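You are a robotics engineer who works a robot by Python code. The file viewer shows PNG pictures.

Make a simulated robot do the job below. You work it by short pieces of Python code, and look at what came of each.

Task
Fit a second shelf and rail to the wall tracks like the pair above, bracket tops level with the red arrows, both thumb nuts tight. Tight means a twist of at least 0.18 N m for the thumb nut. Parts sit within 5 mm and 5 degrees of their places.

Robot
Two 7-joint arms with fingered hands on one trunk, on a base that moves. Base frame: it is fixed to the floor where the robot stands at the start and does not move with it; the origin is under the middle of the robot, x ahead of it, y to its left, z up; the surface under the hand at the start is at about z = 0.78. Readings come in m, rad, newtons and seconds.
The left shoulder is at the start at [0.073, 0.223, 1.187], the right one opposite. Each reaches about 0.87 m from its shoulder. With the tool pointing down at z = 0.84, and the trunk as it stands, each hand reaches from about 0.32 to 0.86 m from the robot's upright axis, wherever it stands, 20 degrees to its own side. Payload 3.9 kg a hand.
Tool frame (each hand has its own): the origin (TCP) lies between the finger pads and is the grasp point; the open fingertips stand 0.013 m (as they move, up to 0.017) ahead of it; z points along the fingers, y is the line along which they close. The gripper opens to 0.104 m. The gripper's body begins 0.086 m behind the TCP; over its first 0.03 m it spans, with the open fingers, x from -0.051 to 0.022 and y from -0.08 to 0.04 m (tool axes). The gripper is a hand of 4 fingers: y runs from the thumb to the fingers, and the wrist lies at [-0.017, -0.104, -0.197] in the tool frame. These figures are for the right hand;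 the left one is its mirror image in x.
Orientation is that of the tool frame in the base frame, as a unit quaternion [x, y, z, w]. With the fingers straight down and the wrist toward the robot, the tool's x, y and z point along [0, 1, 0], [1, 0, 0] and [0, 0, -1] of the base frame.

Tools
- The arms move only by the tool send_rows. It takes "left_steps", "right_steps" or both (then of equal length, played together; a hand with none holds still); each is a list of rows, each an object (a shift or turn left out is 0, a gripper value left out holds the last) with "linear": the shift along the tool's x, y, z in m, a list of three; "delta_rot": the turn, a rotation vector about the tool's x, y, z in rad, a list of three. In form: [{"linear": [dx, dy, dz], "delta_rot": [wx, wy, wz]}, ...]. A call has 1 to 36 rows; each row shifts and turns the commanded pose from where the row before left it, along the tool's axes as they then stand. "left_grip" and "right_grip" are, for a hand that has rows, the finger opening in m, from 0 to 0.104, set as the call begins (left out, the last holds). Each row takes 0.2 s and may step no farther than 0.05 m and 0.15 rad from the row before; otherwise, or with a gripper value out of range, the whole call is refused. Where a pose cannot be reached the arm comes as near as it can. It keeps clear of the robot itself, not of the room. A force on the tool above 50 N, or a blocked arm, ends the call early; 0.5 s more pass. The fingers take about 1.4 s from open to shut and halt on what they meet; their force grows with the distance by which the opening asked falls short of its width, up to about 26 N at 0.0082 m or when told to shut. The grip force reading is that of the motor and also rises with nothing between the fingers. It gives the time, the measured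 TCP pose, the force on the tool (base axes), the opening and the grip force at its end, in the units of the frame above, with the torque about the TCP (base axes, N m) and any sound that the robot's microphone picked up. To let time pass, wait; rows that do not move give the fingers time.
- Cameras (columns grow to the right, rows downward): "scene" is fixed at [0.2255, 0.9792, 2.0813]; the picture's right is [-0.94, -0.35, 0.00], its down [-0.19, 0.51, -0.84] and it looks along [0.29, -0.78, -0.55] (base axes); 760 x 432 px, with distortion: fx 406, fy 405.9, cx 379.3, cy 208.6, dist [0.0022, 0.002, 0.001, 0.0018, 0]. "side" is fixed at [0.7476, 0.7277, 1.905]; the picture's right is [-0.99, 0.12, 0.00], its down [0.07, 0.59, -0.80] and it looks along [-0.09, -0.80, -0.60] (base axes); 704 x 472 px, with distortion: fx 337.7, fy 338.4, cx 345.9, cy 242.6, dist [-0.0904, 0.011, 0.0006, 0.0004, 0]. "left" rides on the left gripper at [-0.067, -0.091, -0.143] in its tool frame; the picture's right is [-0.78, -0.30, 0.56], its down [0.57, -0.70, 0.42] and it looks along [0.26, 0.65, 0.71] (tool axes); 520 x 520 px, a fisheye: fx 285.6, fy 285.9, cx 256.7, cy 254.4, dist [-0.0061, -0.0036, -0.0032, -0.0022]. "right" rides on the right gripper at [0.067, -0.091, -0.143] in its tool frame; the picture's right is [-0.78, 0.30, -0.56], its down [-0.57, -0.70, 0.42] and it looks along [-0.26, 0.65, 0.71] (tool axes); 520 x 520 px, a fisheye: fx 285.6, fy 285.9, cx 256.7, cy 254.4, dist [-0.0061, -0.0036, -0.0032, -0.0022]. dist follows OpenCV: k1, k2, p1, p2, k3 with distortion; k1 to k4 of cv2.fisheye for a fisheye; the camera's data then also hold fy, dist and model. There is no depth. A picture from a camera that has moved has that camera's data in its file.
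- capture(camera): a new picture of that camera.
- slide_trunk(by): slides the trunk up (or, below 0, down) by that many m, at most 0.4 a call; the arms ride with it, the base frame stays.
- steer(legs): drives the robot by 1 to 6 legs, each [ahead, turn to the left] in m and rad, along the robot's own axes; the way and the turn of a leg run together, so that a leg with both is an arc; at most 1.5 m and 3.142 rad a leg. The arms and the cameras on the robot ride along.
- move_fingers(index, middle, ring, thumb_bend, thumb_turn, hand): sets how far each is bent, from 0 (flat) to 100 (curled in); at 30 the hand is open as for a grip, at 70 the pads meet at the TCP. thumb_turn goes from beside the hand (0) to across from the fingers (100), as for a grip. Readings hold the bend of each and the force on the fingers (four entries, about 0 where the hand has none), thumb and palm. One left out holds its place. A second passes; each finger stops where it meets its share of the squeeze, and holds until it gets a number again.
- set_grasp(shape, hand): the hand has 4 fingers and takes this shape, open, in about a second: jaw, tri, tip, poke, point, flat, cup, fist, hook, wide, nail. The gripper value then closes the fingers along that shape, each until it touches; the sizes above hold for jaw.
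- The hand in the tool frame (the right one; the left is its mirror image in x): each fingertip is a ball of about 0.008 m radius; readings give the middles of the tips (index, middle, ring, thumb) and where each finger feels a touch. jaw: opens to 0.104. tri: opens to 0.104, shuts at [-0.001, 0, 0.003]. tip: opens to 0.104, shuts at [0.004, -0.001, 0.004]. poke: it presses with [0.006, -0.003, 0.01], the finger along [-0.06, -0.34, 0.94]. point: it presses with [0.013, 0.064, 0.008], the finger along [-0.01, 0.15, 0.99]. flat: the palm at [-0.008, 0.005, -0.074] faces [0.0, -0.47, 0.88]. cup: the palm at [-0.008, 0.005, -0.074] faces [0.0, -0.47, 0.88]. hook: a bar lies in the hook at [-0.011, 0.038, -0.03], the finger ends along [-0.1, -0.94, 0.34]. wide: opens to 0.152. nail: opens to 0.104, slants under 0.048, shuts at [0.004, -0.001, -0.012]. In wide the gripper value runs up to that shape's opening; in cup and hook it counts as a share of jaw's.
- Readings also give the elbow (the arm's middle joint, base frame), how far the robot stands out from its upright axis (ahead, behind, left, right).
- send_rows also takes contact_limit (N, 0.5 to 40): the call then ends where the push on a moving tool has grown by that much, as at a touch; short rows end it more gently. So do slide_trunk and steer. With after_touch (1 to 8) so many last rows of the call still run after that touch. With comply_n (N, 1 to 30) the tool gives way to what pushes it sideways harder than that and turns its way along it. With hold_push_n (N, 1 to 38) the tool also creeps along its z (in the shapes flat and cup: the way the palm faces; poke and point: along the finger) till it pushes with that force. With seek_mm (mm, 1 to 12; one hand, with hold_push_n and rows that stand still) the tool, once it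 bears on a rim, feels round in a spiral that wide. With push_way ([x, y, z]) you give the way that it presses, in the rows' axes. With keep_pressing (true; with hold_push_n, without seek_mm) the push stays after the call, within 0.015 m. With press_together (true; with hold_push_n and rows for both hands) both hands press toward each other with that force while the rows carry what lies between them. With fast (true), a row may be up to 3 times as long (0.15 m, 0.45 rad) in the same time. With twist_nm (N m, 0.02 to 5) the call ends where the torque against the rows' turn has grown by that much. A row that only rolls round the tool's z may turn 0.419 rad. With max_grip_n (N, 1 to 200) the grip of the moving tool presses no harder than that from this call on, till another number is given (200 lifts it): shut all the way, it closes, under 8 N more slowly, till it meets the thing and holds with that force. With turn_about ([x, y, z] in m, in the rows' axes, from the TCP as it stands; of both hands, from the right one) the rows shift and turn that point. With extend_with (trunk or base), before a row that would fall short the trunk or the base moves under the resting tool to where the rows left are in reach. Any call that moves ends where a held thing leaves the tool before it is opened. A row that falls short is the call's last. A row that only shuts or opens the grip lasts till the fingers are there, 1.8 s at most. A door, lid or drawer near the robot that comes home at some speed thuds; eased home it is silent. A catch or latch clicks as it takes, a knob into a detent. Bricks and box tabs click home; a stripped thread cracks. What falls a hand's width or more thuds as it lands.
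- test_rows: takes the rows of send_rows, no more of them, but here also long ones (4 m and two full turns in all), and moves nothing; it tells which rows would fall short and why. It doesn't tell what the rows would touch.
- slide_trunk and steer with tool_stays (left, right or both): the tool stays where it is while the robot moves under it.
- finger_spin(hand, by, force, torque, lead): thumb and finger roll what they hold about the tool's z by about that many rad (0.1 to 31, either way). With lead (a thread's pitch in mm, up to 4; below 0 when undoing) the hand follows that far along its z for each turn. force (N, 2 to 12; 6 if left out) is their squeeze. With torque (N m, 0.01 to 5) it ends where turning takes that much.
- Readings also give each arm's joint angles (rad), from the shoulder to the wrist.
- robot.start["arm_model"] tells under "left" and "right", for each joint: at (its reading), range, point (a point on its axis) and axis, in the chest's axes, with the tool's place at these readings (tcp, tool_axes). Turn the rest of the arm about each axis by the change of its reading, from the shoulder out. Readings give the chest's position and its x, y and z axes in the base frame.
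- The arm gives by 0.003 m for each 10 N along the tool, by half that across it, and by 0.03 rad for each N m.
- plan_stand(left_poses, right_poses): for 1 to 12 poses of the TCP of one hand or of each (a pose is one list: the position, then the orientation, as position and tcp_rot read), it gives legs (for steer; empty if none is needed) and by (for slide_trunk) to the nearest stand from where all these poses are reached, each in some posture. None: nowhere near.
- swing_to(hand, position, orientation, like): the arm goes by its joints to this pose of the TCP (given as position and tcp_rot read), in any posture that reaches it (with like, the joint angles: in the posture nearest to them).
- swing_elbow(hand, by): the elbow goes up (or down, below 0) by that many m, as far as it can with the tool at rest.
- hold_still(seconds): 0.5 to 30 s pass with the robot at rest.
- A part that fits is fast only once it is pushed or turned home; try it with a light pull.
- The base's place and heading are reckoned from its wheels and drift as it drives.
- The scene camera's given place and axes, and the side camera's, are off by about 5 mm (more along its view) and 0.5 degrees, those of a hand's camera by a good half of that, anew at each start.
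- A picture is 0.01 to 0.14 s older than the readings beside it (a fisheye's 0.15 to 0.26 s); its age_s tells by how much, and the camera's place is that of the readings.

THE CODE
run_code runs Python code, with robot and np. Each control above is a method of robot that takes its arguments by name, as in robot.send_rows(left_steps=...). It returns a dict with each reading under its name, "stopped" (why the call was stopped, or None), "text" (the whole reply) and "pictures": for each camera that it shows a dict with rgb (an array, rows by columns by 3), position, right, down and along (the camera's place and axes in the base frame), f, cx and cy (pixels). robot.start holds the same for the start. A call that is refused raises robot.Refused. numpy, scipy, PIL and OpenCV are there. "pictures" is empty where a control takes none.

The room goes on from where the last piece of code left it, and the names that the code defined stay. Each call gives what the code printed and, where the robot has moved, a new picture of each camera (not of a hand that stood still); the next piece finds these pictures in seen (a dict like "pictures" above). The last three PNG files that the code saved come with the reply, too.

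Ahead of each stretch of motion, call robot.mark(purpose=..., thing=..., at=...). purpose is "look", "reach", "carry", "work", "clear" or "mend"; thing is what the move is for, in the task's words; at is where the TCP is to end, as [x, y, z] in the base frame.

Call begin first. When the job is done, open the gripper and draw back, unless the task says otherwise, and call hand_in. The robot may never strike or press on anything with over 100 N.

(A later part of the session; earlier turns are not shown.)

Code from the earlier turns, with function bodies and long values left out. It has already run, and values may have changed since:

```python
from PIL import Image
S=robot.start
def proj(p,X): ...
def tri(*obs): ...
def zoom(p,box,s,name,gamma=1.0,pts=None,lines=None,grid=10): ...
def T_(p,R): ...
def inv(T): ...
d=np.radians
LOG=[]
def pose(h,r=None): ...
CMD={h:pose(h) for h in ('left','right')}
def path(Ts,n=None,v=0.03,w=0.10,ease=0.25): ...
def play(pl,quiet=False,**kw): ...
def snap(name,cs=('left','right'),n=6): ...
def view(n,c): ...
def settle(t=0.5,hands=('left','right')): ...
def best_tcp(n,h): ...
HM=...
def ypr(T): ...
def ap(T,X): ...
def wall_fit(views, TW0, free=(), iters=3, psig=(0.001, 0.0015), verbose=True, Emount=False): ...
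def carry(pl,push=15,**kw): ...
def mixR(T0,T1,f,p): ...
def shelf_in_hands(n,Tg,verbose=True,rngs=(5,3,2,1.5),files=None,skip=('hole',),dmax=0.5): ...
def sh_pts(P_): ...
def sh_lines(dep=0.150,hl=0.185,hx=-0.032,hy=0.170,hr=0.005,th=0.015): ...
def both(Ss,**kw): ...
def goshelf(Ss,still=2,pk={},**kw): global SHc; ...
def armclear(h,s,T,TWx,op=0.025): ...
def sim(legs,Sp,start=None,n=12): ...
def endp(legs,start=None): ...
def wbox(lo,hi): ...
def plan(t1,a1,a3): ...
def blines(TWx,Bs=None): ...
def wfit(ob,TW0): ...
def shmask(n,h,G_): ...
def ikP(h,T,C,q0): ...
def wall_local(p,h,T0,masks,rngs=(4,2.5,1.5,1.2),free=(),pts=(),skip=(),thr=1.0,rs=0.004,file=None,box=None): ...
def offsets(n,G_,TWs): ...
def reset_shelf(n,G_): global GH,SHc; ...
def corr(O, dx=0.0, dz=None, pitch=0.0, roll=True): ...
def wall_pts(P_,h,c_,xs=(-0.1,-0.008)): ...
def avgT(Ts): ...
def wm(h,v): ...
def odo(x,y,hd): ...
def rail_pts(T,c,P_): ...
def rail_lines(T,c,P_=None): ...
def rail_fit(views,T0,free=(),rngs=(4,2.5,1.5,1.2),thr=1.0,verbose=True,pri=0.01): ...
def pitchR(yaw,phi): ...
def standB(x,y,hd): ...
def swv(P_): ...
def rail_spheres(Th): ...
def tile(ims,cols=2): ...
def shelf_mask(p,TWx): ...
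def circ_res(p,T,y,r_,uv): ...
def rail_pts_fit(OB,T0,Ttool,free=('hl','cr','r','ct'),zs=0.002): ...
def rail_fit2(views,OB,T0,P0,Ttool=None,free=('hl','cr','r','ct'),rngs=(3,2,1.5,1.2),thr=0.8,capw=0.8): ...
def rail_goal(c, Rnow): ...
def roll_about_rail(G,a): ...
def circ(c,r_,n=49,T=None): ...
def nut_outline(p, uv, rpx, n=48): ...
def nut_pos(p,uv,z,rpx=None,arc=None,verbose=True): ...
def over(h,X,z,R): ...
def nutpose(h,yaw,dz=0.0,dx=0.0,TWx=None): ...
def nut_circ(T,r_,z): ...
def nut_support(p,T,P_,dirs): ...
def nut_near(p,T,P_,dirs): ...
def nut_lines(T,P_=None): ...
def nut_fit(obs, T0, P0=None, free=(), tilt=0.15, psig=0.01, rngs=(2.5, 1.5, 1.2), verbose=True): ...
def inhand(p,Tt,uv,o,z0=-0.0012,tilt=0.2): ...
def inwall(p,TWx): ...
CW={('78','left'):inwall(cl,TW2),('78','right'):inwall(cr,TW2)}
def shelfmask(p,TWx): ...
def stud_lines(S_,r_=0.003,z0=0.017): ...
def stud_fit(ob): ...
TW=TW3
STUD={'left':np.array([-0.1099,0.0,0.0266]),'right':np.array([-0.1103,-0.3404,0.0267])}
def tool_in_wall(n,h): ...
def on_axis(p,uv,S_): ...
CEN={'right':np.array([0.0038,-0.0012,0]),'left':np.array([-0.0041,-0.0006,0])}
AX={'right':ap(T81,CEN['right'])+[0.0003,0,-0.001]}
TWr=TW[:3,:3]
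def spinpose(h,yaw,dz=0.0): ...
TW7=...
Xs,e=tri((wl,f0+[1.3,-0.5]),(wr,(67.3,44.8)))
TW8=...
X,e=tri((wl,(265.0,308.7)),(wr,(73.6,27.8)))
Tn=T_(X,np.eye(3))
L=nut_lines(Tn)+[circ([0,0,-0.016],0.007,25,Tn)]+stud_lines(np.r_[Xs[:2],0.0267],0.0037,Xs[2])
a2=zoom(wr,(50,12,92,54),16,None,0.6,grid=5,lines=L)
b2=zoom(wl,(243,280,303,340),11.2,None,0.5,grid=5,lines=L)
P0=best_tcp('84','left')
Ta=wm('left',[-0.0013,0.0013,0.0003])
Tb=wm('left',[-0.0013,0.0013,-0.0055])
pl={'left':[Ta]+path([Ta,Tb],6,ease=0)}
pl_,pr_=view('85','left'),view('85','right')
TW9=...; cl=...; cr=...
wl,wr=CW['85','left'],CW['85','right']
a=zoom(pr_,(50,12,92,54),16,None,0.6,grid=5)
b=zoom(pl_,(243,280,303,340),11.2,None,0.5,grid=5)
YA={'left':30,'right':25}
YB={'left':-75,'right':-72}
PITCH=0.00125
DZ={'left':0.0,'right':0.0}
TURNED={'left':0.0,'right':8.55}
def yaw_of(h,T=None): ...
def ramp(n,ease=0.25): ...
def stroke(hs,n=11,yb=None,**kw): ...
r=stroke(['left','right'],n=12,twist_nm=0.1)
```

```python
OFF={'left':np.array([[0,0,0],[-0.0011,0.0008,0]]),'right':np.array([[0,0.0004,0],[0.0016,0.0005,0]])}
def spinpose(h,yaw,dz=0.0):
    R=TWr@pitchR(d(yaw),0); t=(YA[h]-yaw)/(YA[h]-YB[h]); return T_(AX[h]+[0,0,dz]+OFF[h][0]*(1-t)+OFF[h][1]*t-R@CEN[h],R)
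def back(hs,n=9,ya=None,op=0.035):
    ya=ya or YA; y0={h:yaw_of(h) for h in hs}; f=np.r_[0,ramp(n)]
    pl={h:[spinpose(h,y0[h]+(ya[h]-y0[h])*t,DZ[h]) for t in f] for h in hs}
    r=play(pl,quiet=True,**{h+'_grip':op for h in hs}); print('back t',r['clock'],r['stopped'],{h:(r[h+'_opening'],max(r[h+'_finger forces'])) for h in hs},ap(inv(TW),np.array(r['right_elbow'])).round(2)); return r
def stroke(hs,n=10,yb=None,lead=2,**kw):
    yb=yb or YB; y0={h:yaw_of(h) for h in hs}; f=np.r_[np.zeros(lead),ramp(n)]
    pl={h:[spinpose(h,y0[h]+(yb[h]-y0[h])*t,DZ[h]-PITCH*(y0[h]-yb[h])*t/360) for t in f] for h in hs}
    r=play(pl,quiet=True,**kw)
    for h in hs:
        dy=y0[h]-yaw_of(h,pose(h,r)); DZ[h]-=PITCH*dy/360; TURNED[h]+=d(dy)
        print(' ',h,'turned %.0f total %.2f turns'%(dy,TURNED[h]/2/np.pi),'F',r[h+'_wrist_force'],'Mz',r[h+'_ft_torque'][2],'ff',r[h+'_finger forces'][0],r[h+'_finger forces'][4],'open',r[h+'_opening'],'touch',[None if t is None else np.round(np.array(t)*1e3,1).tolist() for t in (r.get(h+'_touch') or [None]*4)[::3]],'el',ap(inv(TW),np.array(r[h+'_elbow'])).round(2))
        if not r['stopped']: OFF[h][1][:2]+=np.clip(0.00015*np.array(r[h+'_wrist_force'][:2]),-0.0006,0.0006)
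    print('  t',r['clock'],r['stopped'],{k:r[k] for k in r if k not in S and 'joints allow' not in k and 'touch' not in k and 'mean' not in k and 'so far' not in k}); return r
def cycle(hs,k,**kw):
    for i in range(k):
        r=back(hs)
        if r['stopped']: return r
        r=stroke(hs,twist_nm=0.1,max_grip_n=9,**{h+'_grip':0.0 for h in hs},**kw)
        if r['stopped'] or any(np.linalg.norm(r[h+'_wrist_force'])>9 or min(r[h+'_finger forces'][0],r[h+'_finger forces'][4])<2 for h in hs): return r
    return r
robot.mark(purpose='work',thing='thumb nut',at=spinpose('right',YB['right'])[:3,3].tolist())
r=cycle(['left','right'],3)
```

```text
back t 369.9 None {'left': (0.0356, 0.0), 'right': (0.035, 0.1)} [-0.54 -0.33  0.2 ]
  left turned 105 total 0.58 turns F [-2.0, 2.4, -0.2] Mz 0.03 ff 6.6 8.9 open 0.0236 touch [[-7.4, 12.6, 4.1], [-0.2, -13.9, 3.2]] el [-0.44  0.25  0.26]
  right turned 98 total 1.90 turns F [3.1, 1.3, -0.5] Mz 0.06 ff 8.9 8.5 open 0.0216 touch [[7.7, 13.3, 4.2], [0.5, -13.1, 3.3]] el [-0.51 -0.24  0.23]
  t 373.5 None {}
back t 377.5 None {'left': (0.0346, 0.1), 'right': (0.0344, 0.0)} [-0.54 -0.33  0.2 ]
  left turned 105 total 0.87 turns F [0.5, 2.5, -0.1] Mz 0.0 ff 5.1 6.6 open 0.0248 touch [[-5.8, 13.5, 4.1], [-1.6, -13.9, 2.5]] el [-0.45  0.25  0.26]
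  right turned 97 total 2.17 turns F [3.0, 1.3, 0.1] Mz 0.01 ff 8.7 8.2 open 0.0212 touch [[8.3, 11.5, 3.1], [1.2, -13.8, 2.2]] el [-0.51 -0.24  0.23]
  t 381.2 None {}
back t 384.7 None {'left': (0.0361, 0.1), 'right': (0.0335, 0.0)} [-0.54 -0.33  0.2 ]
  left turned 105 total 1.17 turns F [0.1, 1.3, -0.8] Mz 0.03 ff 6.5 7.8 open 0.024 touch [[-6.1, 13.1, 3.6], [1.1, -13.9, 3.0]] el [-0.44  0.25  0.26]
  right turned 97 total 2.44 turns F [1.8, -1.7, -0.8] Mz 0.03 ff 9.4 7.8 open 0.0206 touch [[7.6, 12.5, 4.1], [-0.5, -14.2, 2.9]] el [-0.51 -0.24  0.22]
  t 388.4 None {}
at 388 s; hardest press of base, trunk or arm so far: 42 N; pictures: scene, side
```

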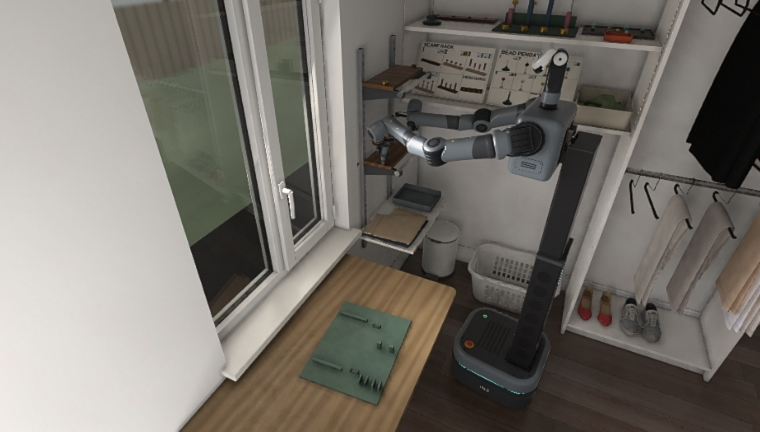

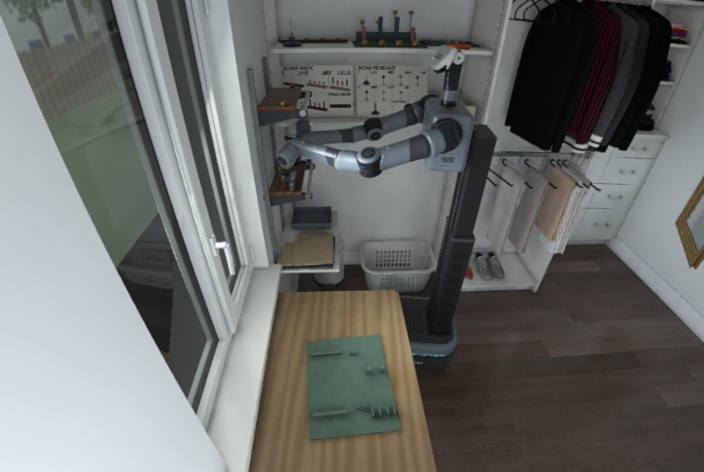

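```python
snap('86',n=8); pl_,pr_=view('86','left'),view('86','right')
def back(hs,n=9,ya=None,op=0.035):
    ya=ya or YA; y0={h:yaw_of(h) for h in hs}; f=np.r_[0.004,0.008,0.008+0.992*ramp(n)]
    pl={h:[spinpose(h,y0[h]+(ya[h]-y0[h])*t,DZ[h]) for t in f] for h in hs}
    r=play(pl,quiet=True,**{h+'_grip':op for h in hs}); print('back t',r['clock'],r['stopped'],{h:(r[h+'_opening'],max(r[h+'_finger forces'])) for h in hs},ap(inv(TW),np.array(r['right_elbow'])).round(2)); return r
ims=[zoom(pl_,(243,280,303,340),8,None,0.5,grid=5),zoom(pr_,(218,282,278,342),8,None,0.5,grid=5),zoom(pl_,(228,70,273,115),480/45,None,0.6,grid=5)]
print(DZ,{h:(inv(TW)@best_tcp('86',h))[:3,3].round(4) for h in DZ})
r=cycle(['left','right'],3)
snap('87',n=8); pl_,pr_=view('87','left'),view('87','right')
ims+=[zoom(pl_,(243,280,303,340),8,None,0.5,grid=5),zoom(pr_,(218,282,278,342),8,None,0.5,grid=5),zoom(pl_,(228,70,273,115),480/45,None,0.6,grid=5)]
Image.fromarray(tile(ims,3)).save('a.png')
```

```text
{'left': np.float64(-0.0014562847222222223), 'right': np.float64(-0.0013529861111111112)} {'left': array([-0.1096,  0.0024,  0.0383]), 'right': array([-0.1127, -0.3409,  0.0363])}
back t 391.1 None {'left': (0.0349, 0.1), 'right': (0.0377, 0.1)} [-0.54 -0.33  0.2 ]
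  left turned 105 total 1.46 turns F [1.8, -0.5, -0.7] Mz 0.02 ff 8.5 7.5 open 0.0223 touch [[-7.1, 13.0, 4.4], [-1.0, -14.0, 2.9]] el [-0.44  0.25  0.27]
  right turned 97 total 2.71 turns F [0.6, 1.7, 0.5] Mz 0.04 ff 7.6 8.8 open 0.0241 touch [[6.4, 12.5, 3.9], [0.2, -13.4, 3.2]] el [-0.51 -0.24  0.23]
  t 394.7 None {}
back t 397.3 None {'left': (0.0355, 0.1), 'right': (0.0366, 0.1)} [-0.54 -0.33  0.2 ]
  left turned 105 total 1.75 turns F [1.0, -0.2, 0.8] Mz 0.0 ff 3.8 3.5 open 0.0219 touch [[-7.4, 11.9, 3.4], [-1.8, -13.4, 2.7]] el [-0.44  0.25  0.27]
  right turned 97 total 2.98 turns F [1.2, 1.0, -0.2] Mz 0.01 ff 7.0 8.3 open 0.0252 touch [[8.5, 12.7, 4.6], [1.1, -13.1, 2.0]] el [-0.51 -0.24  0.23]
  t 401.1 None {}
back t 403.8 None {'left': (0.0338, 0.1), 'right': (0.0357, 0.1)} [-0.54 -0.33  0.2 ]
  left turned 105 total 2.04 turns F [-1.6, 0.5, -0.1] Mz 0.02 ff 6.2 7.6 open 0.0239 touch [[-5.8, 12.5, 4.5], [-0.2, -13.6, 3.3]] el [-0.44  0.25  0.27]
  right turned 97 total 3.25 turns F [-2.0, -0.4, 0.0] Mz 0.01 ff 6.5 7.0 open 0.0253 touch [[7.6, 12.1, 3.7], [1.2, -13.5, 1.5]] el [-0.51 -0.24  0.23]
  t 408.1 None {}
at 408 s; hardest press of base, trunk or arm so far: 42 N; pictures: scene, right, side, a.png
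```

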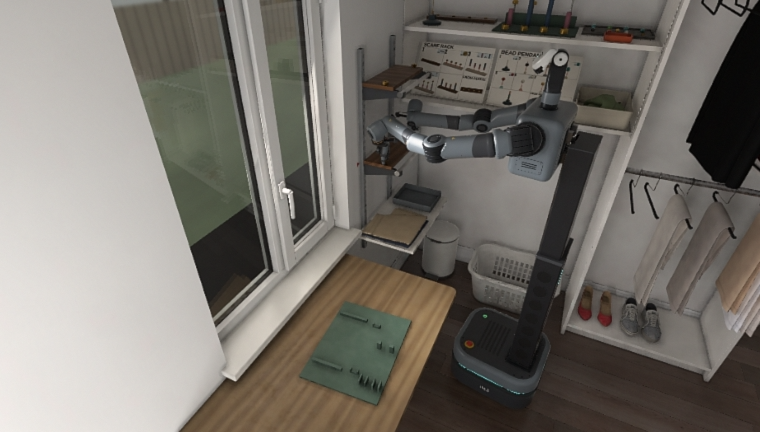

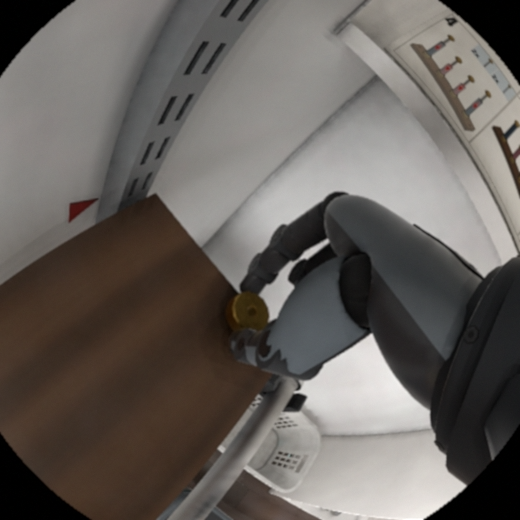

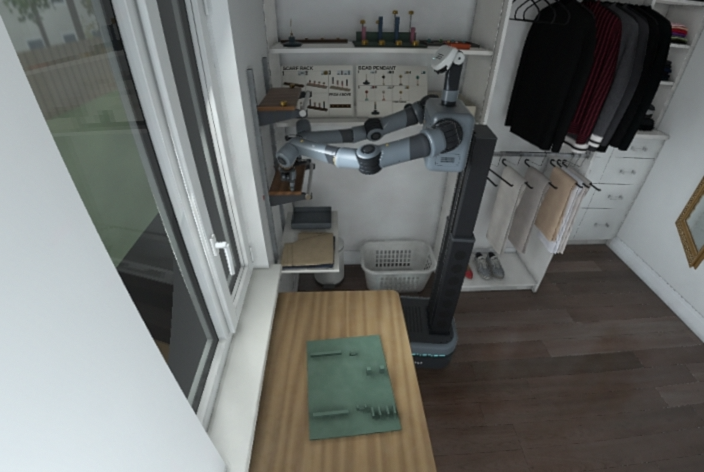

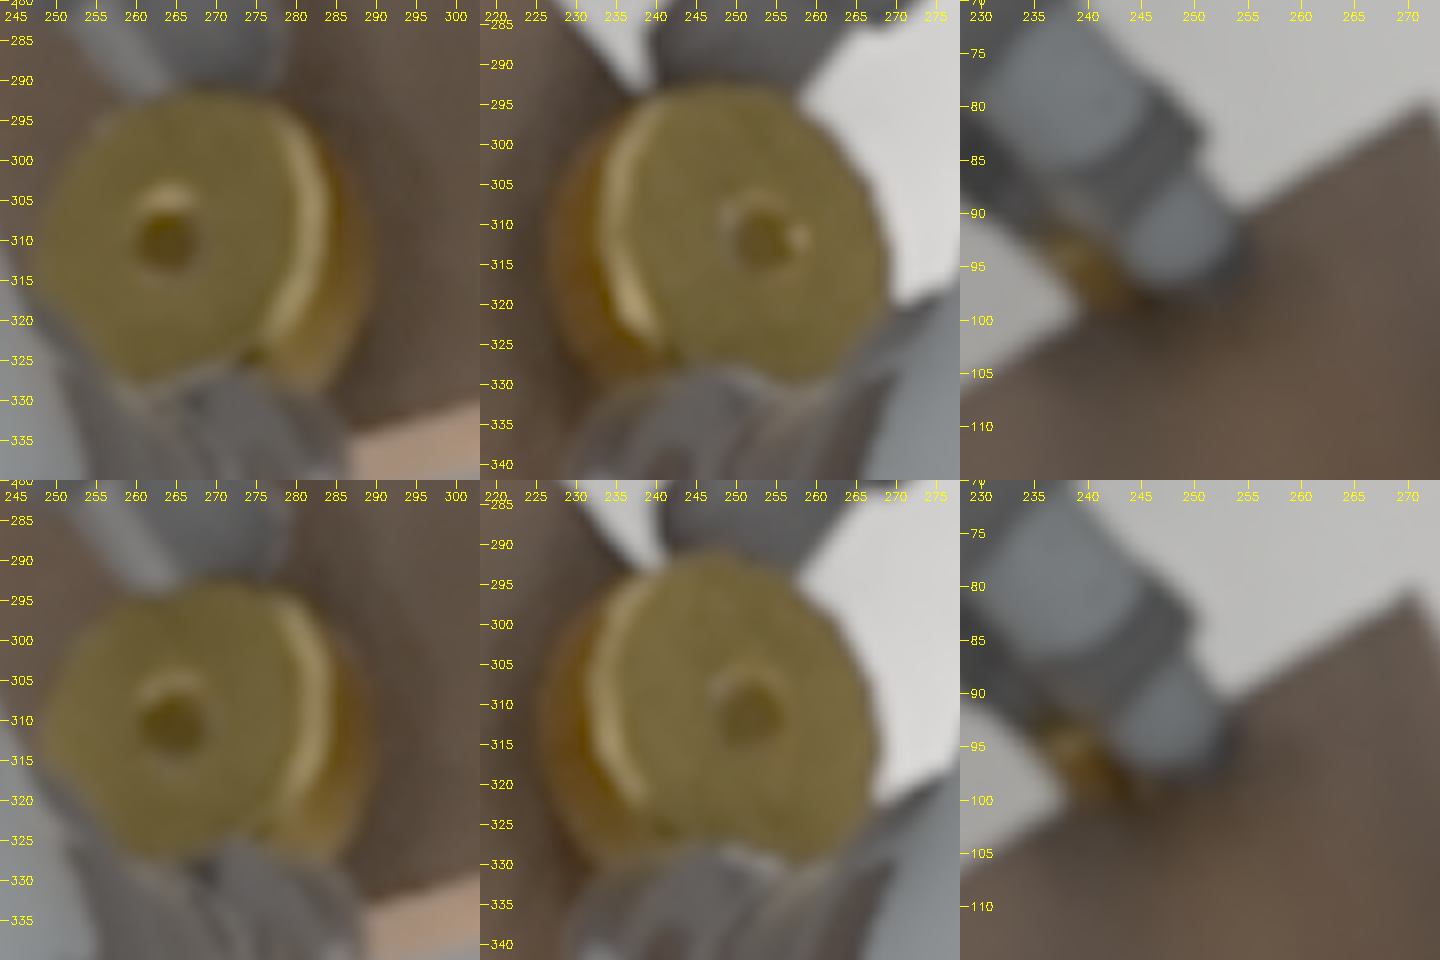

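```python
robot.mark(purpose='work',thing='thumb nut',at=spinpose('right',YB['right'],DZ['right'])[:3,3].tolist())
r=cycle(['left','right'],4)
snap('88',n=8); pl_,pr_=view('88','left'),view('88','right')
ims=[zoom(pl_,(243,280,303,340),8,None,0.5,grid=5),zoom(pr_,(218,282,278,342),8,None,0.5,grid=5)]
Image.fromarray(tile(ims,2)).save('a.png'); print(DZ,{h:((inv(TW)@best_tcp('88',h))[:3,3].round(4),round(yaw_of(h),1)) for h in DZ})
```

```text
back t 410.7 None {'left': (0.0353, 0.1), 'right': (0.0358, 0.1)} [-0.54 -0.33  0.2 ]
  left turned 105 total 2.33 turns F [1.9, 1.5, 0.3] Mz -0.01 ff 7.1 8.0 open 0.024 touch [[-7.1, 14.9, 4.0], [1.0, -13.4, 1.6]] el [-0.44  0.25  0.28]
  right turned 97 total 3.52 turns F [-2.7, -0.3, -0.9] Mz 0.02 ff 7.0 7.9 open 0.023 touch [[6.9, 12.2, 3.9], [0.5, -14.1, 1.8]] el [-0.51 -0.24  0.23]
  t 413.9 None {}
back t 417.2 None {'left': (0.0348, 0.1), 'right': (0.0349, 0.1)} [-0.54 -0.33  0.2 ]
  left turned 105 total 2.62 turns F [-0.1, 1.3, 0.0] Mz -0.03 ff 3.3 3.5 open 0.0239 touch [[-7.6, 11.9, 4.3], [-0.8, -14.4, 2.4]] el [-0.44  0.25  0.28]
  right turned 97 total 3.79 turns F [2.4, 0.1, 0.1] Mz 0.01 ff 9.0 7.7 open 0.0207 touch [[6.8, 11.7, 3.7], [0.0, -14.2, 3.6]] el [-0.51 -0.24  0.23]
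  t 420.9 None {}
back t 423.8 None {'left': (0.0335, 0.1), 'right': (0.0359, 0.0)} [-0.54 -0.33  0.2 ]
  left turned 105 total 2.91 turns F [0.8, -0.5, -0.2] Mz 0.02 ff 3.4 3.1 open 0.0255 touch [[-5.6, 13.5, 3.6], [-1.6, -13.9, 2.4]] el [-0.44  0.26  0.28]
  right turned 97 total 4.06 turns F [0.4, 0.6, -2.2] Mz 0.0 ff 6.9 7.8 open 0.0233 touch [[8.0, 12.3, 4.3], [0.5, -14.0, 2.4]] el [-0.51 -0.24  0.22]
  t 428.1 None {}
back t 431.3 None {'left': (0.0364, 0.1), 'right': (0.0357, 0.0)} [-0.54 -0.33  0.2 ]
  left turned 105 total 3.21 turns F [-2.2, 0.7, 2.1] Mz 0.02 ff 6.3 7.8 open 0.0258 touch [[-6.2, 14.1, 3.4], [-1.1, -12.9, 3.2]] el [-0.44  0.25  0.29]
  right turned 97 total 4.33 turns F [1.3, 1.0, 0.1] Mz 0.0 ff 8.0 7.6 open 0.0227 touch [[8.0, 12.9, 3.8], [1.0, -12.8, 2.4]] el [-0.51 -0.24  0.23]
  t 435.0 None {}
{'left': np.float64(-0.004007604166666666), 'right': np.float64(-0.0037138888888888894)} {'left': (array([-0.1094,  0.0026,  0.0391]), np.float64(-75.0)), 'right': (array([-0.1141, -0.3414,  0.0369]), np.float64(-72.0))}
at 435 s; hardest press of base, trunk or arm so far: 42 N; pictures: scene, side, a.png
```

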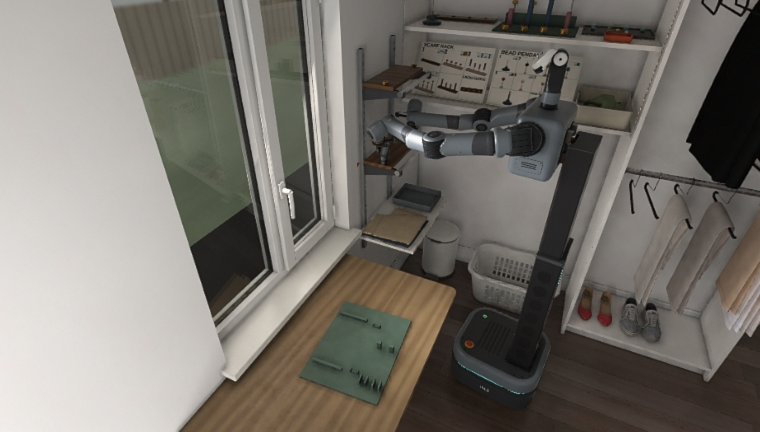

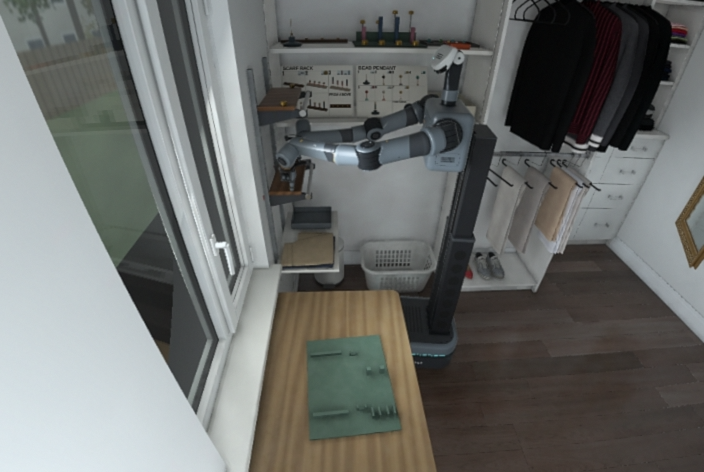

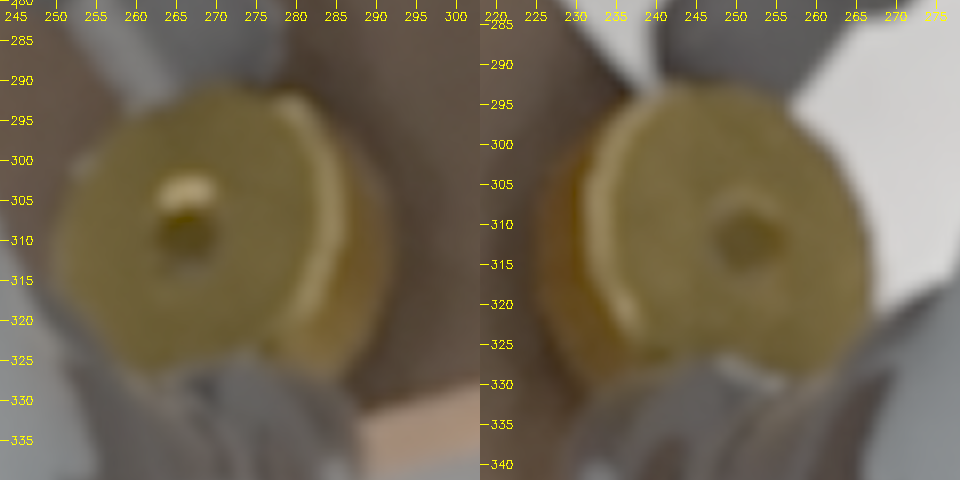

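```python
for L_ in LOG[-26:]:
    print(L_['clock'],[round((L_[h+'_position'][2]-TW[2,3])*1e3,1) for h in('left','right')],L_['chest position'][2])
print([(CMD[h][2,3]-TW[2,3])*1e3 for h in CMD])
for n in ('86','87','88'):
    a,b=view(n,'left'),view(n,'right')
    TWx,_,(cl,cr),det=wall_fit([(a,[HM['left'],shelfmask(a,TW),np.array([[120,0],[270,0],[270,100],[120,70]])]),(b,[HM['right'],shelfmask(b,TW)])],TW7,iters=3)
    CW[n,'left']=inwall(cl,TWx); CW[n,'right']=inwall(cr,TWx)
    print(n,[(tool_in_wall(n,h)[:3,3]*1e3).round(1) for h in('left','right')])
```

```text
360.4 [np.float64(42.6), np.float64(37.6)] 1.4813
360.9 [np.float64(42.6), np.float64(37.8)] 1.4813
362.7 [np.float64(38.8), np.float64(36.5)] 1.481
363.2 [np.float64(38.8), np.float64(36.5)] 1.481
364.6 [np.float64(38.9), np.float64(36.6)] 1.481
367.4 [np.float64(38.1), np.float64(37.9)] 1.4804
369.9 [np.float64(37.9), np.float64(38.7)] 1.4795
373.5 [np.float64(38.1), np.float64(39.0)] 1.482
377.5 [np.float64(39.0), np.float64(38.5)] 1.4789
381.2 [np.float64(38.0), np.float64(37.2)] 1.4823
384.7 [np.float64(38.2), np.float64(38.2)] 1.4802
388.4 [np.float64(38.4), np.float64(36.2)] 1.4815
391.1 [np.float64(39.5), np.float64(38.5)] 1.4798
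394.7 [np.float64(37.8), np.float64(36.4)] 1.4841
397.3 [np.float64(39.8), np.float64(38.0)] 1.4809
401.1 [np.float64(39.7), np.float64(37.8)] 1.4823
403.8 [np.float64(41.2), np.float64(38.9)] 1.4831
408.1 [np.float64(39.2), np.float64(36.5)] 1.481
410.7 [np.float64(40.0), np.float64(37.3)] 1.4816
413.9 [np.float64(39.9), np.float64(37.6)] 1.4818
417.2 [np.float64(37.0), np.float64(36.8)] 1.4819
420.9 [np.float64(38.1), np.float64(35.5)] 1.4811
423.8 [np.float64(39.3), np.float64(36.7)] 1.4813
428.1 [np.float64(37.6), np.float64(36.6)] 1.48
431.3 [np.float64(38.8), np.float64(37.6)] 1.482
435.0 [np.float64(38.5), np.float64(36.9)] 1.4823
[np.float64(34.49077667796985), np.float64(34.23595949546421)]
wall [ 0.9527 -0.6752  1.1568] -2.44 {}
  L12 R0 rms 0.25 [ 0.2  0.4  0.4  0.6 -1.3 -0.1]
  L0 R6 rms 0.15 [ 0.5 -0.2 -0.3  0.1 -0.3  0.4]
86 [array([-105. ,   -1. ,   36.2]), array([-109.9, -344.8,   34.4])]
wall [ 0.9503 -0.6739  1.1609] -2.88 {}
  L9 R0 rms 0.18 [ 0.  -0.   0.   1.4  0.  -0.9]
code46:39: RuntimeWarning: Mean of empty slice.
  for dd,ee,n in zip(det,e,N): print('  L%d R%d'%(sum(o[0]=='L' for o in dd),sum(o[0]=='R' for o in dd)),'rms %.2f'%np.sqrt((ee**2).mean()),np.round(n*1e3,1))
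numpy/_core/_methods.py:144: RuntimeWarning: invalid value encountered in scalar divide
  ret = ret.dtype.type(ret / rcount)
  L0 R0 rms nan [0. 0. 0. 0. 0. 0.]
87 [array([-103.6,   -2.1,   34. ]), array([-105.7, -346.2,   30.2])]
wall [ 0.9502 -0.6755  1.1609] -2.62 {}
  L13 R0 rms 0.18 [ 0.   0.  -0.   0.2 -0.  -0.2]
  L0 R0 rms nan [0. 0. 0. 0. 0. 0.]
88 [array([-101.6,    0.4,   32.9]), array([-106.6, -344.4,   29.1])]
at 435 s; hardest press of base, trunk or arm so far: 42 N; pictures: none, as the robot has not moved
```

```python
Ti=inv(TW)
for L_ in LOG[-23:]:
    o=[]
    for h in('left','right'):
        T=Ti@pose(h,L_); o.append((round(ypr(T)[0]-90),(ap(T,CEN[h])*1e3).round(1).tolist(),L_[h+'_wrist_force']))
    print(L_['clock'],o)
print({h:(ap(Ti,AX[h])*1e3).round(1) for h in AX},{h:(OFF[h]*1e3).round(1).tolist() for h in OFF})
```

```text
363.2 [(30, [-112.5, 1.2, 38.9], [1.6, 1.1, -1.8]), (25, [-111.8, -338.8, 36.6], [-0.7, -0.4, -0.7])]
364.6 [(30, [-112.5, 1.1, 39.0], [1.0, 0.9, -2.1]), (25, [-113.6, -340.0, 36.7], [0.1, 1.4, -0.4])]
367.4 [(-75, [-111.6, 0.8, 38.1], [-3.8, 2.8, -1.5]), (-72, [-113.1, -339.4, 37.9], [5.6, 1.6, 0.6])]
369.9 [(30, [-112.3, 1.4, 37.9], [0.7, -0.6, -0.1]), (25, [-114.1, -338.3, 38.8], [0.0, 0.1, 0.4])]
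373.5 [(-75, [-112.5, 2.0, 38.1], [-2.0, 2.4, -0.2]), (-72, [-110.9, -338.3, 39.0], [3.1, 1.3, -0.5])]
377.5 [(30, [-112.4, -0.2, 39.0], [0.4, -0.6, 0.6]), (25, [-114.3, -338.9, 38.5], [0.5, 0.4, -0.5])]
381.2 [(-75, [-112.5, 1.9, 38.1], [0.5, 2.5, -0.1]), (-72, [-110.4, -339.4, 37.2], [3.0, 1.3, 0.1])]
384.7 [(30, [-112.2, 1.3, 38.2], [0.2, -0.6, -0.2]), (25, [-114.2, -338.2, 38.2], [-0.5, -0.5, -0.1])]
388.4 [(-75, [-114.2, 2.0, 38.5], [0.1, 1.3, -0.8]), (-72, [-110.1, -338.7, 36.2], [1.8, -1.7, -0.8])]
391.1 [(30, [-112.6, 0.7, 39.5], [-0.3, -0.2, 0.3]), (25, [-114.9, -339.1, 38.5], [0.4, -0.2, -0.4])]
394.7 [(-75, [-114.0, 2.8, 37.8], [1.8, -0.5, -0.7]), (-72, [-111.9, -338.9, 36.4], [0.6, 1.7, 0.5])]
397.3 [(30, [-112.1, 1.2, 39.9], [-0.1, 0.2, -0.1]), (25, [-115.0, -339.7, 38.1], [-0.5, 0.3, 0.0])]
401.1 [(-75, [-114.8, 1.2, 39.8], [1.0, -0.2, 0.8]), (-72, [-110.9, -336.9, 37.8], [1.2, 1.0, -0.2])]
403.8 [(30, [-113.1, -1.5, 41.3], [0.2, 0.5, 1.0]), (25, [-115.0, -338.4, 38.9], [-0.3, 0.6, 0.0])]
408.1 [(-75, [-115.3, 2.3, 39.3], [-1.6, 0.5, -0.1]), (-72, [-111.5, -338.9, 36.5], [-2.0, -0.4, 0.0])]
410.7 [(30, [-113.4, -0.5, 40.0], [-0.1, 0.3, 0.0]), (25, [-114.9, -338.4, 37.3], [0.3, 0.2, -0.6])]
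413.9 [(-75, [-112.8, 2.1, 40.0], [1.9, 1.5, 0.3]), (-72, [-109.1, -337.9, 37.6], [-2.7, -0.3, -0.9])]
417.2 [(30, [-113.6, 0.5, 37.0], [-0.8, 0.9, 0.3]), (25, [-113.4, -340.7, 36.9], [0.4, 0.4, -0.4])]
420.9 [(-75, [-113.3, 1.8, 38.2], [-0.1, 1.3, 0.0]), (-72, [-112.4, -339.5, 35.5], [2.4, 0.1, 0.1])]
423.8 [(30, [-112.8, -0.3, 39.3], [-0.3, -0.4, 0.0]), (25, [-113.2, -337.0, 36.8], [-0.1, -0.4, 0.2])]
428.1 [(-75, [-113.4, 2.5, 37.6], [0.8, -0.5, -0.2]), (-72, [-110.7, -337.9, 36.6], [0.4, 0.6, -2.2])]
431.3 [(30, [-112.8, 0.3, 38.9], [-0.3, -0.3, 0.1]), (25, [-114.1, -338.2, 37.6], [-0.1, -0.4, -0.2])]
435.0 [(-75, [-113.9, 2.3, 38.6], [-2.2, 0.7, 2.1]), (-72, [-111.9, -338.2, 36.9], [1.3, 1.0, 0.1])]
{'right': array([-113. , -338.2,   37.9]), 'left': array([-112.3,    1. ,   38.5])} {'left': [[0.0, 0.0, 0.0], [-1.1, 2.2, 0.0]], 'right': [[0.0, 0.4, 0.0], [3.0, 1.2, 0.0]]}
at 435 s; hardest press of base, trunk or arm so far: 42 N; pictures: none, as the robot has not moved
```

```python
ZC={'left':0.0,'right':0.0}   # height really commanded so far
for h in CMD: CMD[h][2,3]-=DZ[h]
ZMIN={'left':-0.0046,'right':-0.0038}
def back(hs,n=9,ya=None,op=0.035):
    ya=ya or YA; y0={h:yaw_of(h) for h in hs}; f=np.r_[0.004,0.008,0.008+0.992*ramp(n)]; pl={}
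    for h in hs:
        z1=round(max(DZ[h],ZMIN[h]),4); zs=[ZC[h]]*2+[z1]*n; ZC[h]=z1
        pl[h]=[spinpose(h,y0[h]+(ya[h]-y0[h])*t,z) for t,z in zip(f,zs)]
    r=play(pl,quiet=True,**{h+'_grip':op for h in hs}); print('back t',r['clock'],r['stopped'],{h:(r[h+'_opening'],max(r[h+'_finger forces']),round((r[h+'_position'][2]-TW[2,3])*1e3,1)) for h in hs},ap(inv(TW),np.array(r['right_elbow'])).round(2)); return r
def stroke(hs,n=10,yb=None,lead=2,**kw):
    yb=yb or YB; y0={h:yaw_of(h) for h in hs}; f=np.r_[np.zeros(lead),ramp(n)]
    pl={h:[spinpose(h,y0[h]+(yb[h]-y0[h])*t,ZC[h]) for t in f] for h in hs}
    r=play(pl,quiet=True,**kw)
    for h in hs:
        dy=y0[h]-yaw_of(h,pose(h,r)); DZ[h]-=PITCH*dy/360; TURNED[h]+=d(dy)
        print(' ',h,'turned %.0f total %.2f turns'%(dy,TURNED[h]/2/np.pi),'F',r[h+'_wrist_force'],'Mz',r[h+'_ft_torque'][2],'ff',r[h+'_finger forces'][0],r[h+'_finger forces'][4],'open',r[h+'_opening'],'touch',[None if t is None else np.round(np.array(t)*1e3,1).tolist() for t in (r.get(h+'_touch') or [None]*4)[::3]],'el',ap(inv(TW),np.array(r[h+'_elbow'])).round(2))
    print('  t',r['clock'],r['stopped'],{k:r[k] for k in r if k not in S and 'joints allow' not in k and 'touch' not in k and 'mean' not in k and 'so far' not in k}); return r
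robot.mark(purpose='work',thing='thumb nut',at=spinpose('right',YB['right'],-0.0037)[:3,3].tolist())
r=cycle(['left','right'],2)
snap('89',n=8); pl_,pr_=view('89','left'),view('89','right')
ims=[zoom(pl_,(243,280,303,340),8,None,0.5,grid=5),zoom(pr_,(218,282,278,342),8,None,0.5,grid=5)]
Image.fromarray(tile(ims,2)).save('a.png'); print(DZ,{h:((inv(TW)@best_tcp('89',h))[:3,3].round(4),round(yaw_of(h),1)) for h in DZ})
```

```text
back t 438.2 None {'left': (0.0361, 0.1, np.float64(36.2)), 'right': (0.0342, 1.4, np.float64(35.0))} [-0.54 -0.33  0.2 ]
  left turned 105 total 3.50 turns F [3.8, -1.0, 1.7] Mz 0.05 ff 7.9 7.2 open 0.0242 touch [[-7.7, 13.6, 3.4], [1.0, -12.9, 2.5]] el [-0.44  0.25  0.29]
  right turned 97 total 4.60 turns F [0.3, -0.5, 4.7] Mz 0.09 ff 9.5 11.5 open 0.0213 touch [[7.0, 13.0, 3.8], [0.8, -16.2, 4.9]] el [-0.51 -0.24  0.22]
  t 441.7 None {}
back t 445.5 None {'left': (0.0373, 0.2, np.float64(34.0)), 'right': (0.0348, 2.0, np.float64(34.5))} [-0.54 -0.33  0.2 ]
  left turned 39 total 3.60 turns F [-0.5, 1.0, 0.2] Mz -0.07 ff 7.9 8.4 open 0.0215 touch [[-6.5, 13.3, 4.1], [-1.3, -13.8, 3.1]] el [-0.45  0.29  0.3 ]
  right turned 36 total 4.70 turns F [1.8, 1.9, 0.6] Mz 0.15 ff 12.5 9.2 open 0.0215 touch [[7.0, 12.8, 5.0], [1.6, -13.9, 2.1]] el [-0.56 -0.31  0.16]
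  t 448.3 stopped in row 7 (right hand): the torque grew by the amount asked; the commanded pose is now the measured one {'stopped in row 7 (right hand)': 'the torque grew by the amount asked; the commanded pose is now the measured one'}
{'left': np.float64(-0.004506180555555555), 'right': np.float64(-0.004174583333333334)} {'left': (array([-0.1117,  0.0047,  0.0348]), np.float64(-8.9)), 'right': (array([-0.111 , -0.3426,  0.0335]), np.float64(-10.8))}
at 448 s; hardest press of base, trunk or arm so far: 42 N; pictures: scene, right, left, side, a.png
```

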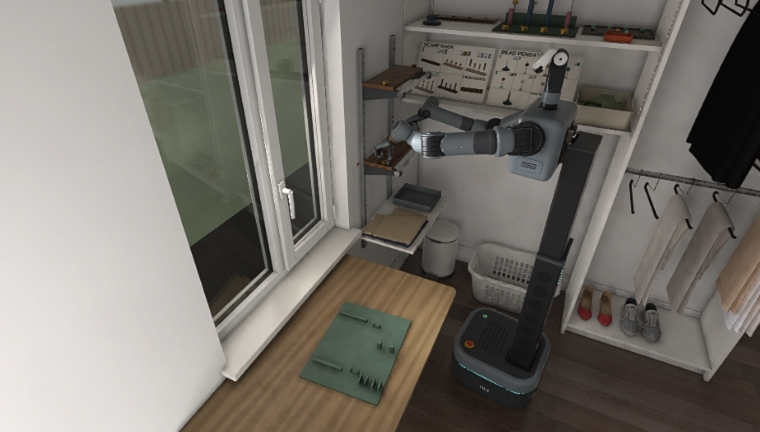

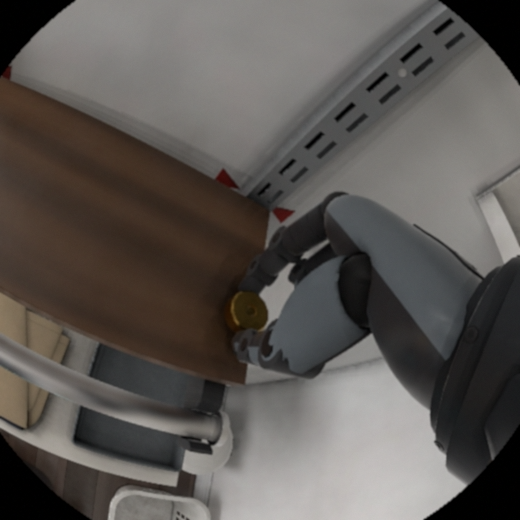

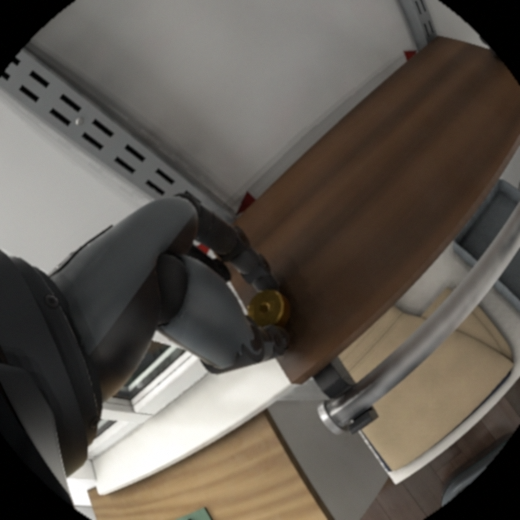

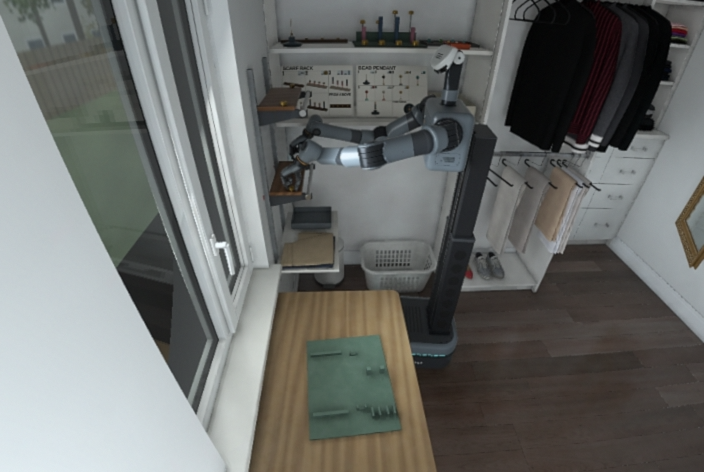

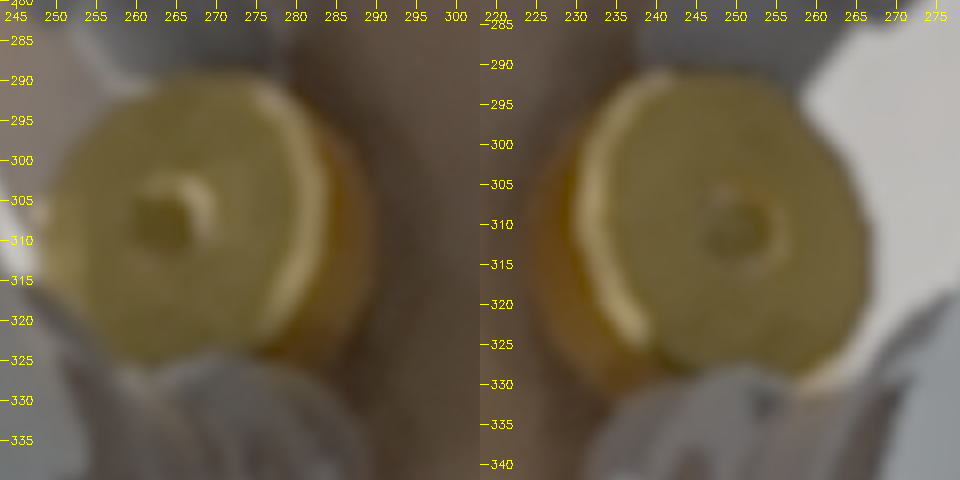

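```python
rr=robot.capture(camera='right'); print([k for k in rr if k!='pictures']); 
def ftmean(n=25):
    o={h:[] for h in('left','right')}
    for i in range(n):
        rr=robot.capture(camera='right')
        for h in o:
            if h+'_ft_torque' in rr: o[h].append(rr[h+'_wrist_force']+rr[h+'_ft_torque'])
    for h in o:
        if o[h]: print(h,np.mean(o[h],0).round(3),'sd',np.std(o[h],0).round(3))
    return o
_=ftmean(12)
free=[(L_['left_ft_torque'][2],L_['right_ft_torque'][2]) for L_ in LOG[-28:] if L_['left_opening']>0.03 and L_['right_opening']>0.03]; print(np.mean(free,0),np.std(free,0),len(free))
for L_ in LOG[-4:]: print(L_['clock'],L_['right_wrist_force'],L_['right_ft_torque'],L_['right_finger forces'],L_.get('right_touch') if L_['right_finger forces'][4]>0.5 else None,'|',L_['left_wrist_force'],L_['left_ft_torque'])
```

```text
['stopped', 'text', 'taken']
[ 0.005  -0.0025] [0.0275 0.0159] 12
438.2 [0.4, 0.0, 2.2] [0.0, -0.02, -0.01] [1.4, 0.0, 0.1, 0.0, 0.1, 0.1] None | [-0.1, 0.2, -0.4] [0.01, -0.03, -0.02]
441.7 [0.3, -0.5, 4.7] [0.03, 0.01, 0.09] [9.5, 0.0, 0.0, 0.0, 11.5, 0.0] [[0.007, 0.013, 0.0038], None, None, [0.0008, -0.0162, 0.0049]] | [3.8, -1.0, 1.7] [-0.03, -0.01, 0.05]
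445.5 [0.6, -0.5, 1.7] [0.02, -0.03, -0.02] [2.0, 0.0, 0.1, 0.0, 0.0, 0.1] None | [0.3, 0.1, -0.5] [0.03, 0.01, -0.04]
448.3 [1.8, 1.9, 0.6] [0.0, -0.07, 0.15] [12.5, 0.0, 0.0, 0.0, 9.2, 0.0] [[0.007, 0.0128, 0.005], None, None, [0.0016, -0.0139, 0.0021]] | [-0.5, 1.0, 0.2] [0.0, 0.0, -0.07]
at 448 s; hardest press of base, trunk or arm so far: 42 N; pictures: none, as the robot has not moved
```

```python
for h in CMD: CMD[h]=best_tcp('89',h)
Ti=inv(TW); print({h:(ap(Ti@CMD[h],CEN[h])*1e3).round(1) for h in CMD},{h:(ap(Ti@spinpose(h,yaw_of(h),ZC[h]),CEN[h])*1e3).round(1) for h in CMD})
ZC['right']=ZMIN['right']=round(CMD['right'][2,3]+0.0021-AX['right'][2],4); ZC['left']=round(CMD['left'][2,3]-AX['left'][2],4); ZMIN['left']=-0.0034; print(ZC)
AX['right']=AX['right']+[-0.0003,0.0005,0]
yl,yr=yaw_of('left'),yaw_of('right'); f=ramp(8); fr=np.r_[0.01,0.02,0.02+0.98*ramp(6)]
pl={'left':[spinpose('left',yl+(YB['left']-yl)*t,ZC['left']) for t in f],'right':[spinpose('right',yr+(15-yr)*t,ZC['right']-(0.0021 if i==0 else 0)) for i,t in enumerate(fr)]}
robot.mark(purpose='work',thing='thumb nut',at=pl['right'][-1][:3,3].tolist())
r=play(pl,right_grip=0.035); TURNED['left']+=d(yl-YB['left']); DZ['left']-=PITCH*(yl-YB['left'])/360
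snap('90',n=8); pl_,pr_=view('90','left'),view('90','right')
ims=[zoom(pl_,(243,280,303,340),10,None,0.5,grid=5),zoom(pr_,(218,282,278,342),10,None,0.5,grid=5)]
u,v=proj(pl_,ap(TW,STUD['right']))[0].astype(int); ims.append(zoom(pl_,(u-30,v-32,u+30,v+28),10,None,0.6,grid=10))
Image.fromarray(tile(ims,3)).save('a.png')
```

```text
{'left': array([-112.9,    0.7,   34.8]), 'right': array([-111.4, -338.6,   33.5])} {'left': array([-112.7,    1.7,   34.1]), 'right': array([-112. , -337.4,   34.1])}
{'left': np.float64(-0.0037), 'right': np.float64(-0.0023)}
t 450.5 stopped: None | base [0.123, -0.6415, -0.181] chest [0.1222, -0.6379, 1.4855]
left [0.8482, -0.6703, 1.1895] dev [ 0.4 -0.7  0.3] [-0.1 -0.1 -0.4] F [0.5, 0.1, 1.4] M [-0.03, 0.04, 0.03] open 0.0214 grip 8.6 ff [8.2, 0.0, 0.1, 0.1, 7.8, 0.0] q [ 1.28  0.62 -1.18  0.94  1.88 -0.97 -0.79]
right [0.8311, -1.0136, 1.1908] dev [ 1.7 -0.4  0.8] [ 0.3 -0.1  0.2] F [0.3, 1.5, -0.7] M [0.02, 0.0, 0.0] open 0.0347 grip 0.1 ff [0.0, 0.1, 0.1, 0.0, 0.1, 0.0] q [ 0.87  0.38 -0.18  0.99  0.63 -1.18 -0.22]
   left_touch : [[-0.0065, 0.0133, 0.0047], None, None, [-0.0006, -0.0132, 0.0026]]
   left joints allow a turn about the tool's z of : [0.175, -2.443]
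   right joints allow a turn about the tool's z of : [1.571, -0.349]
   hardest press of base, trunk or arm so far : 42 N
   stops so far : 1
at 451 s; hardest press of base, trunk or arm so far: 42 N; pictures: scene, right, left, side, a.png
```

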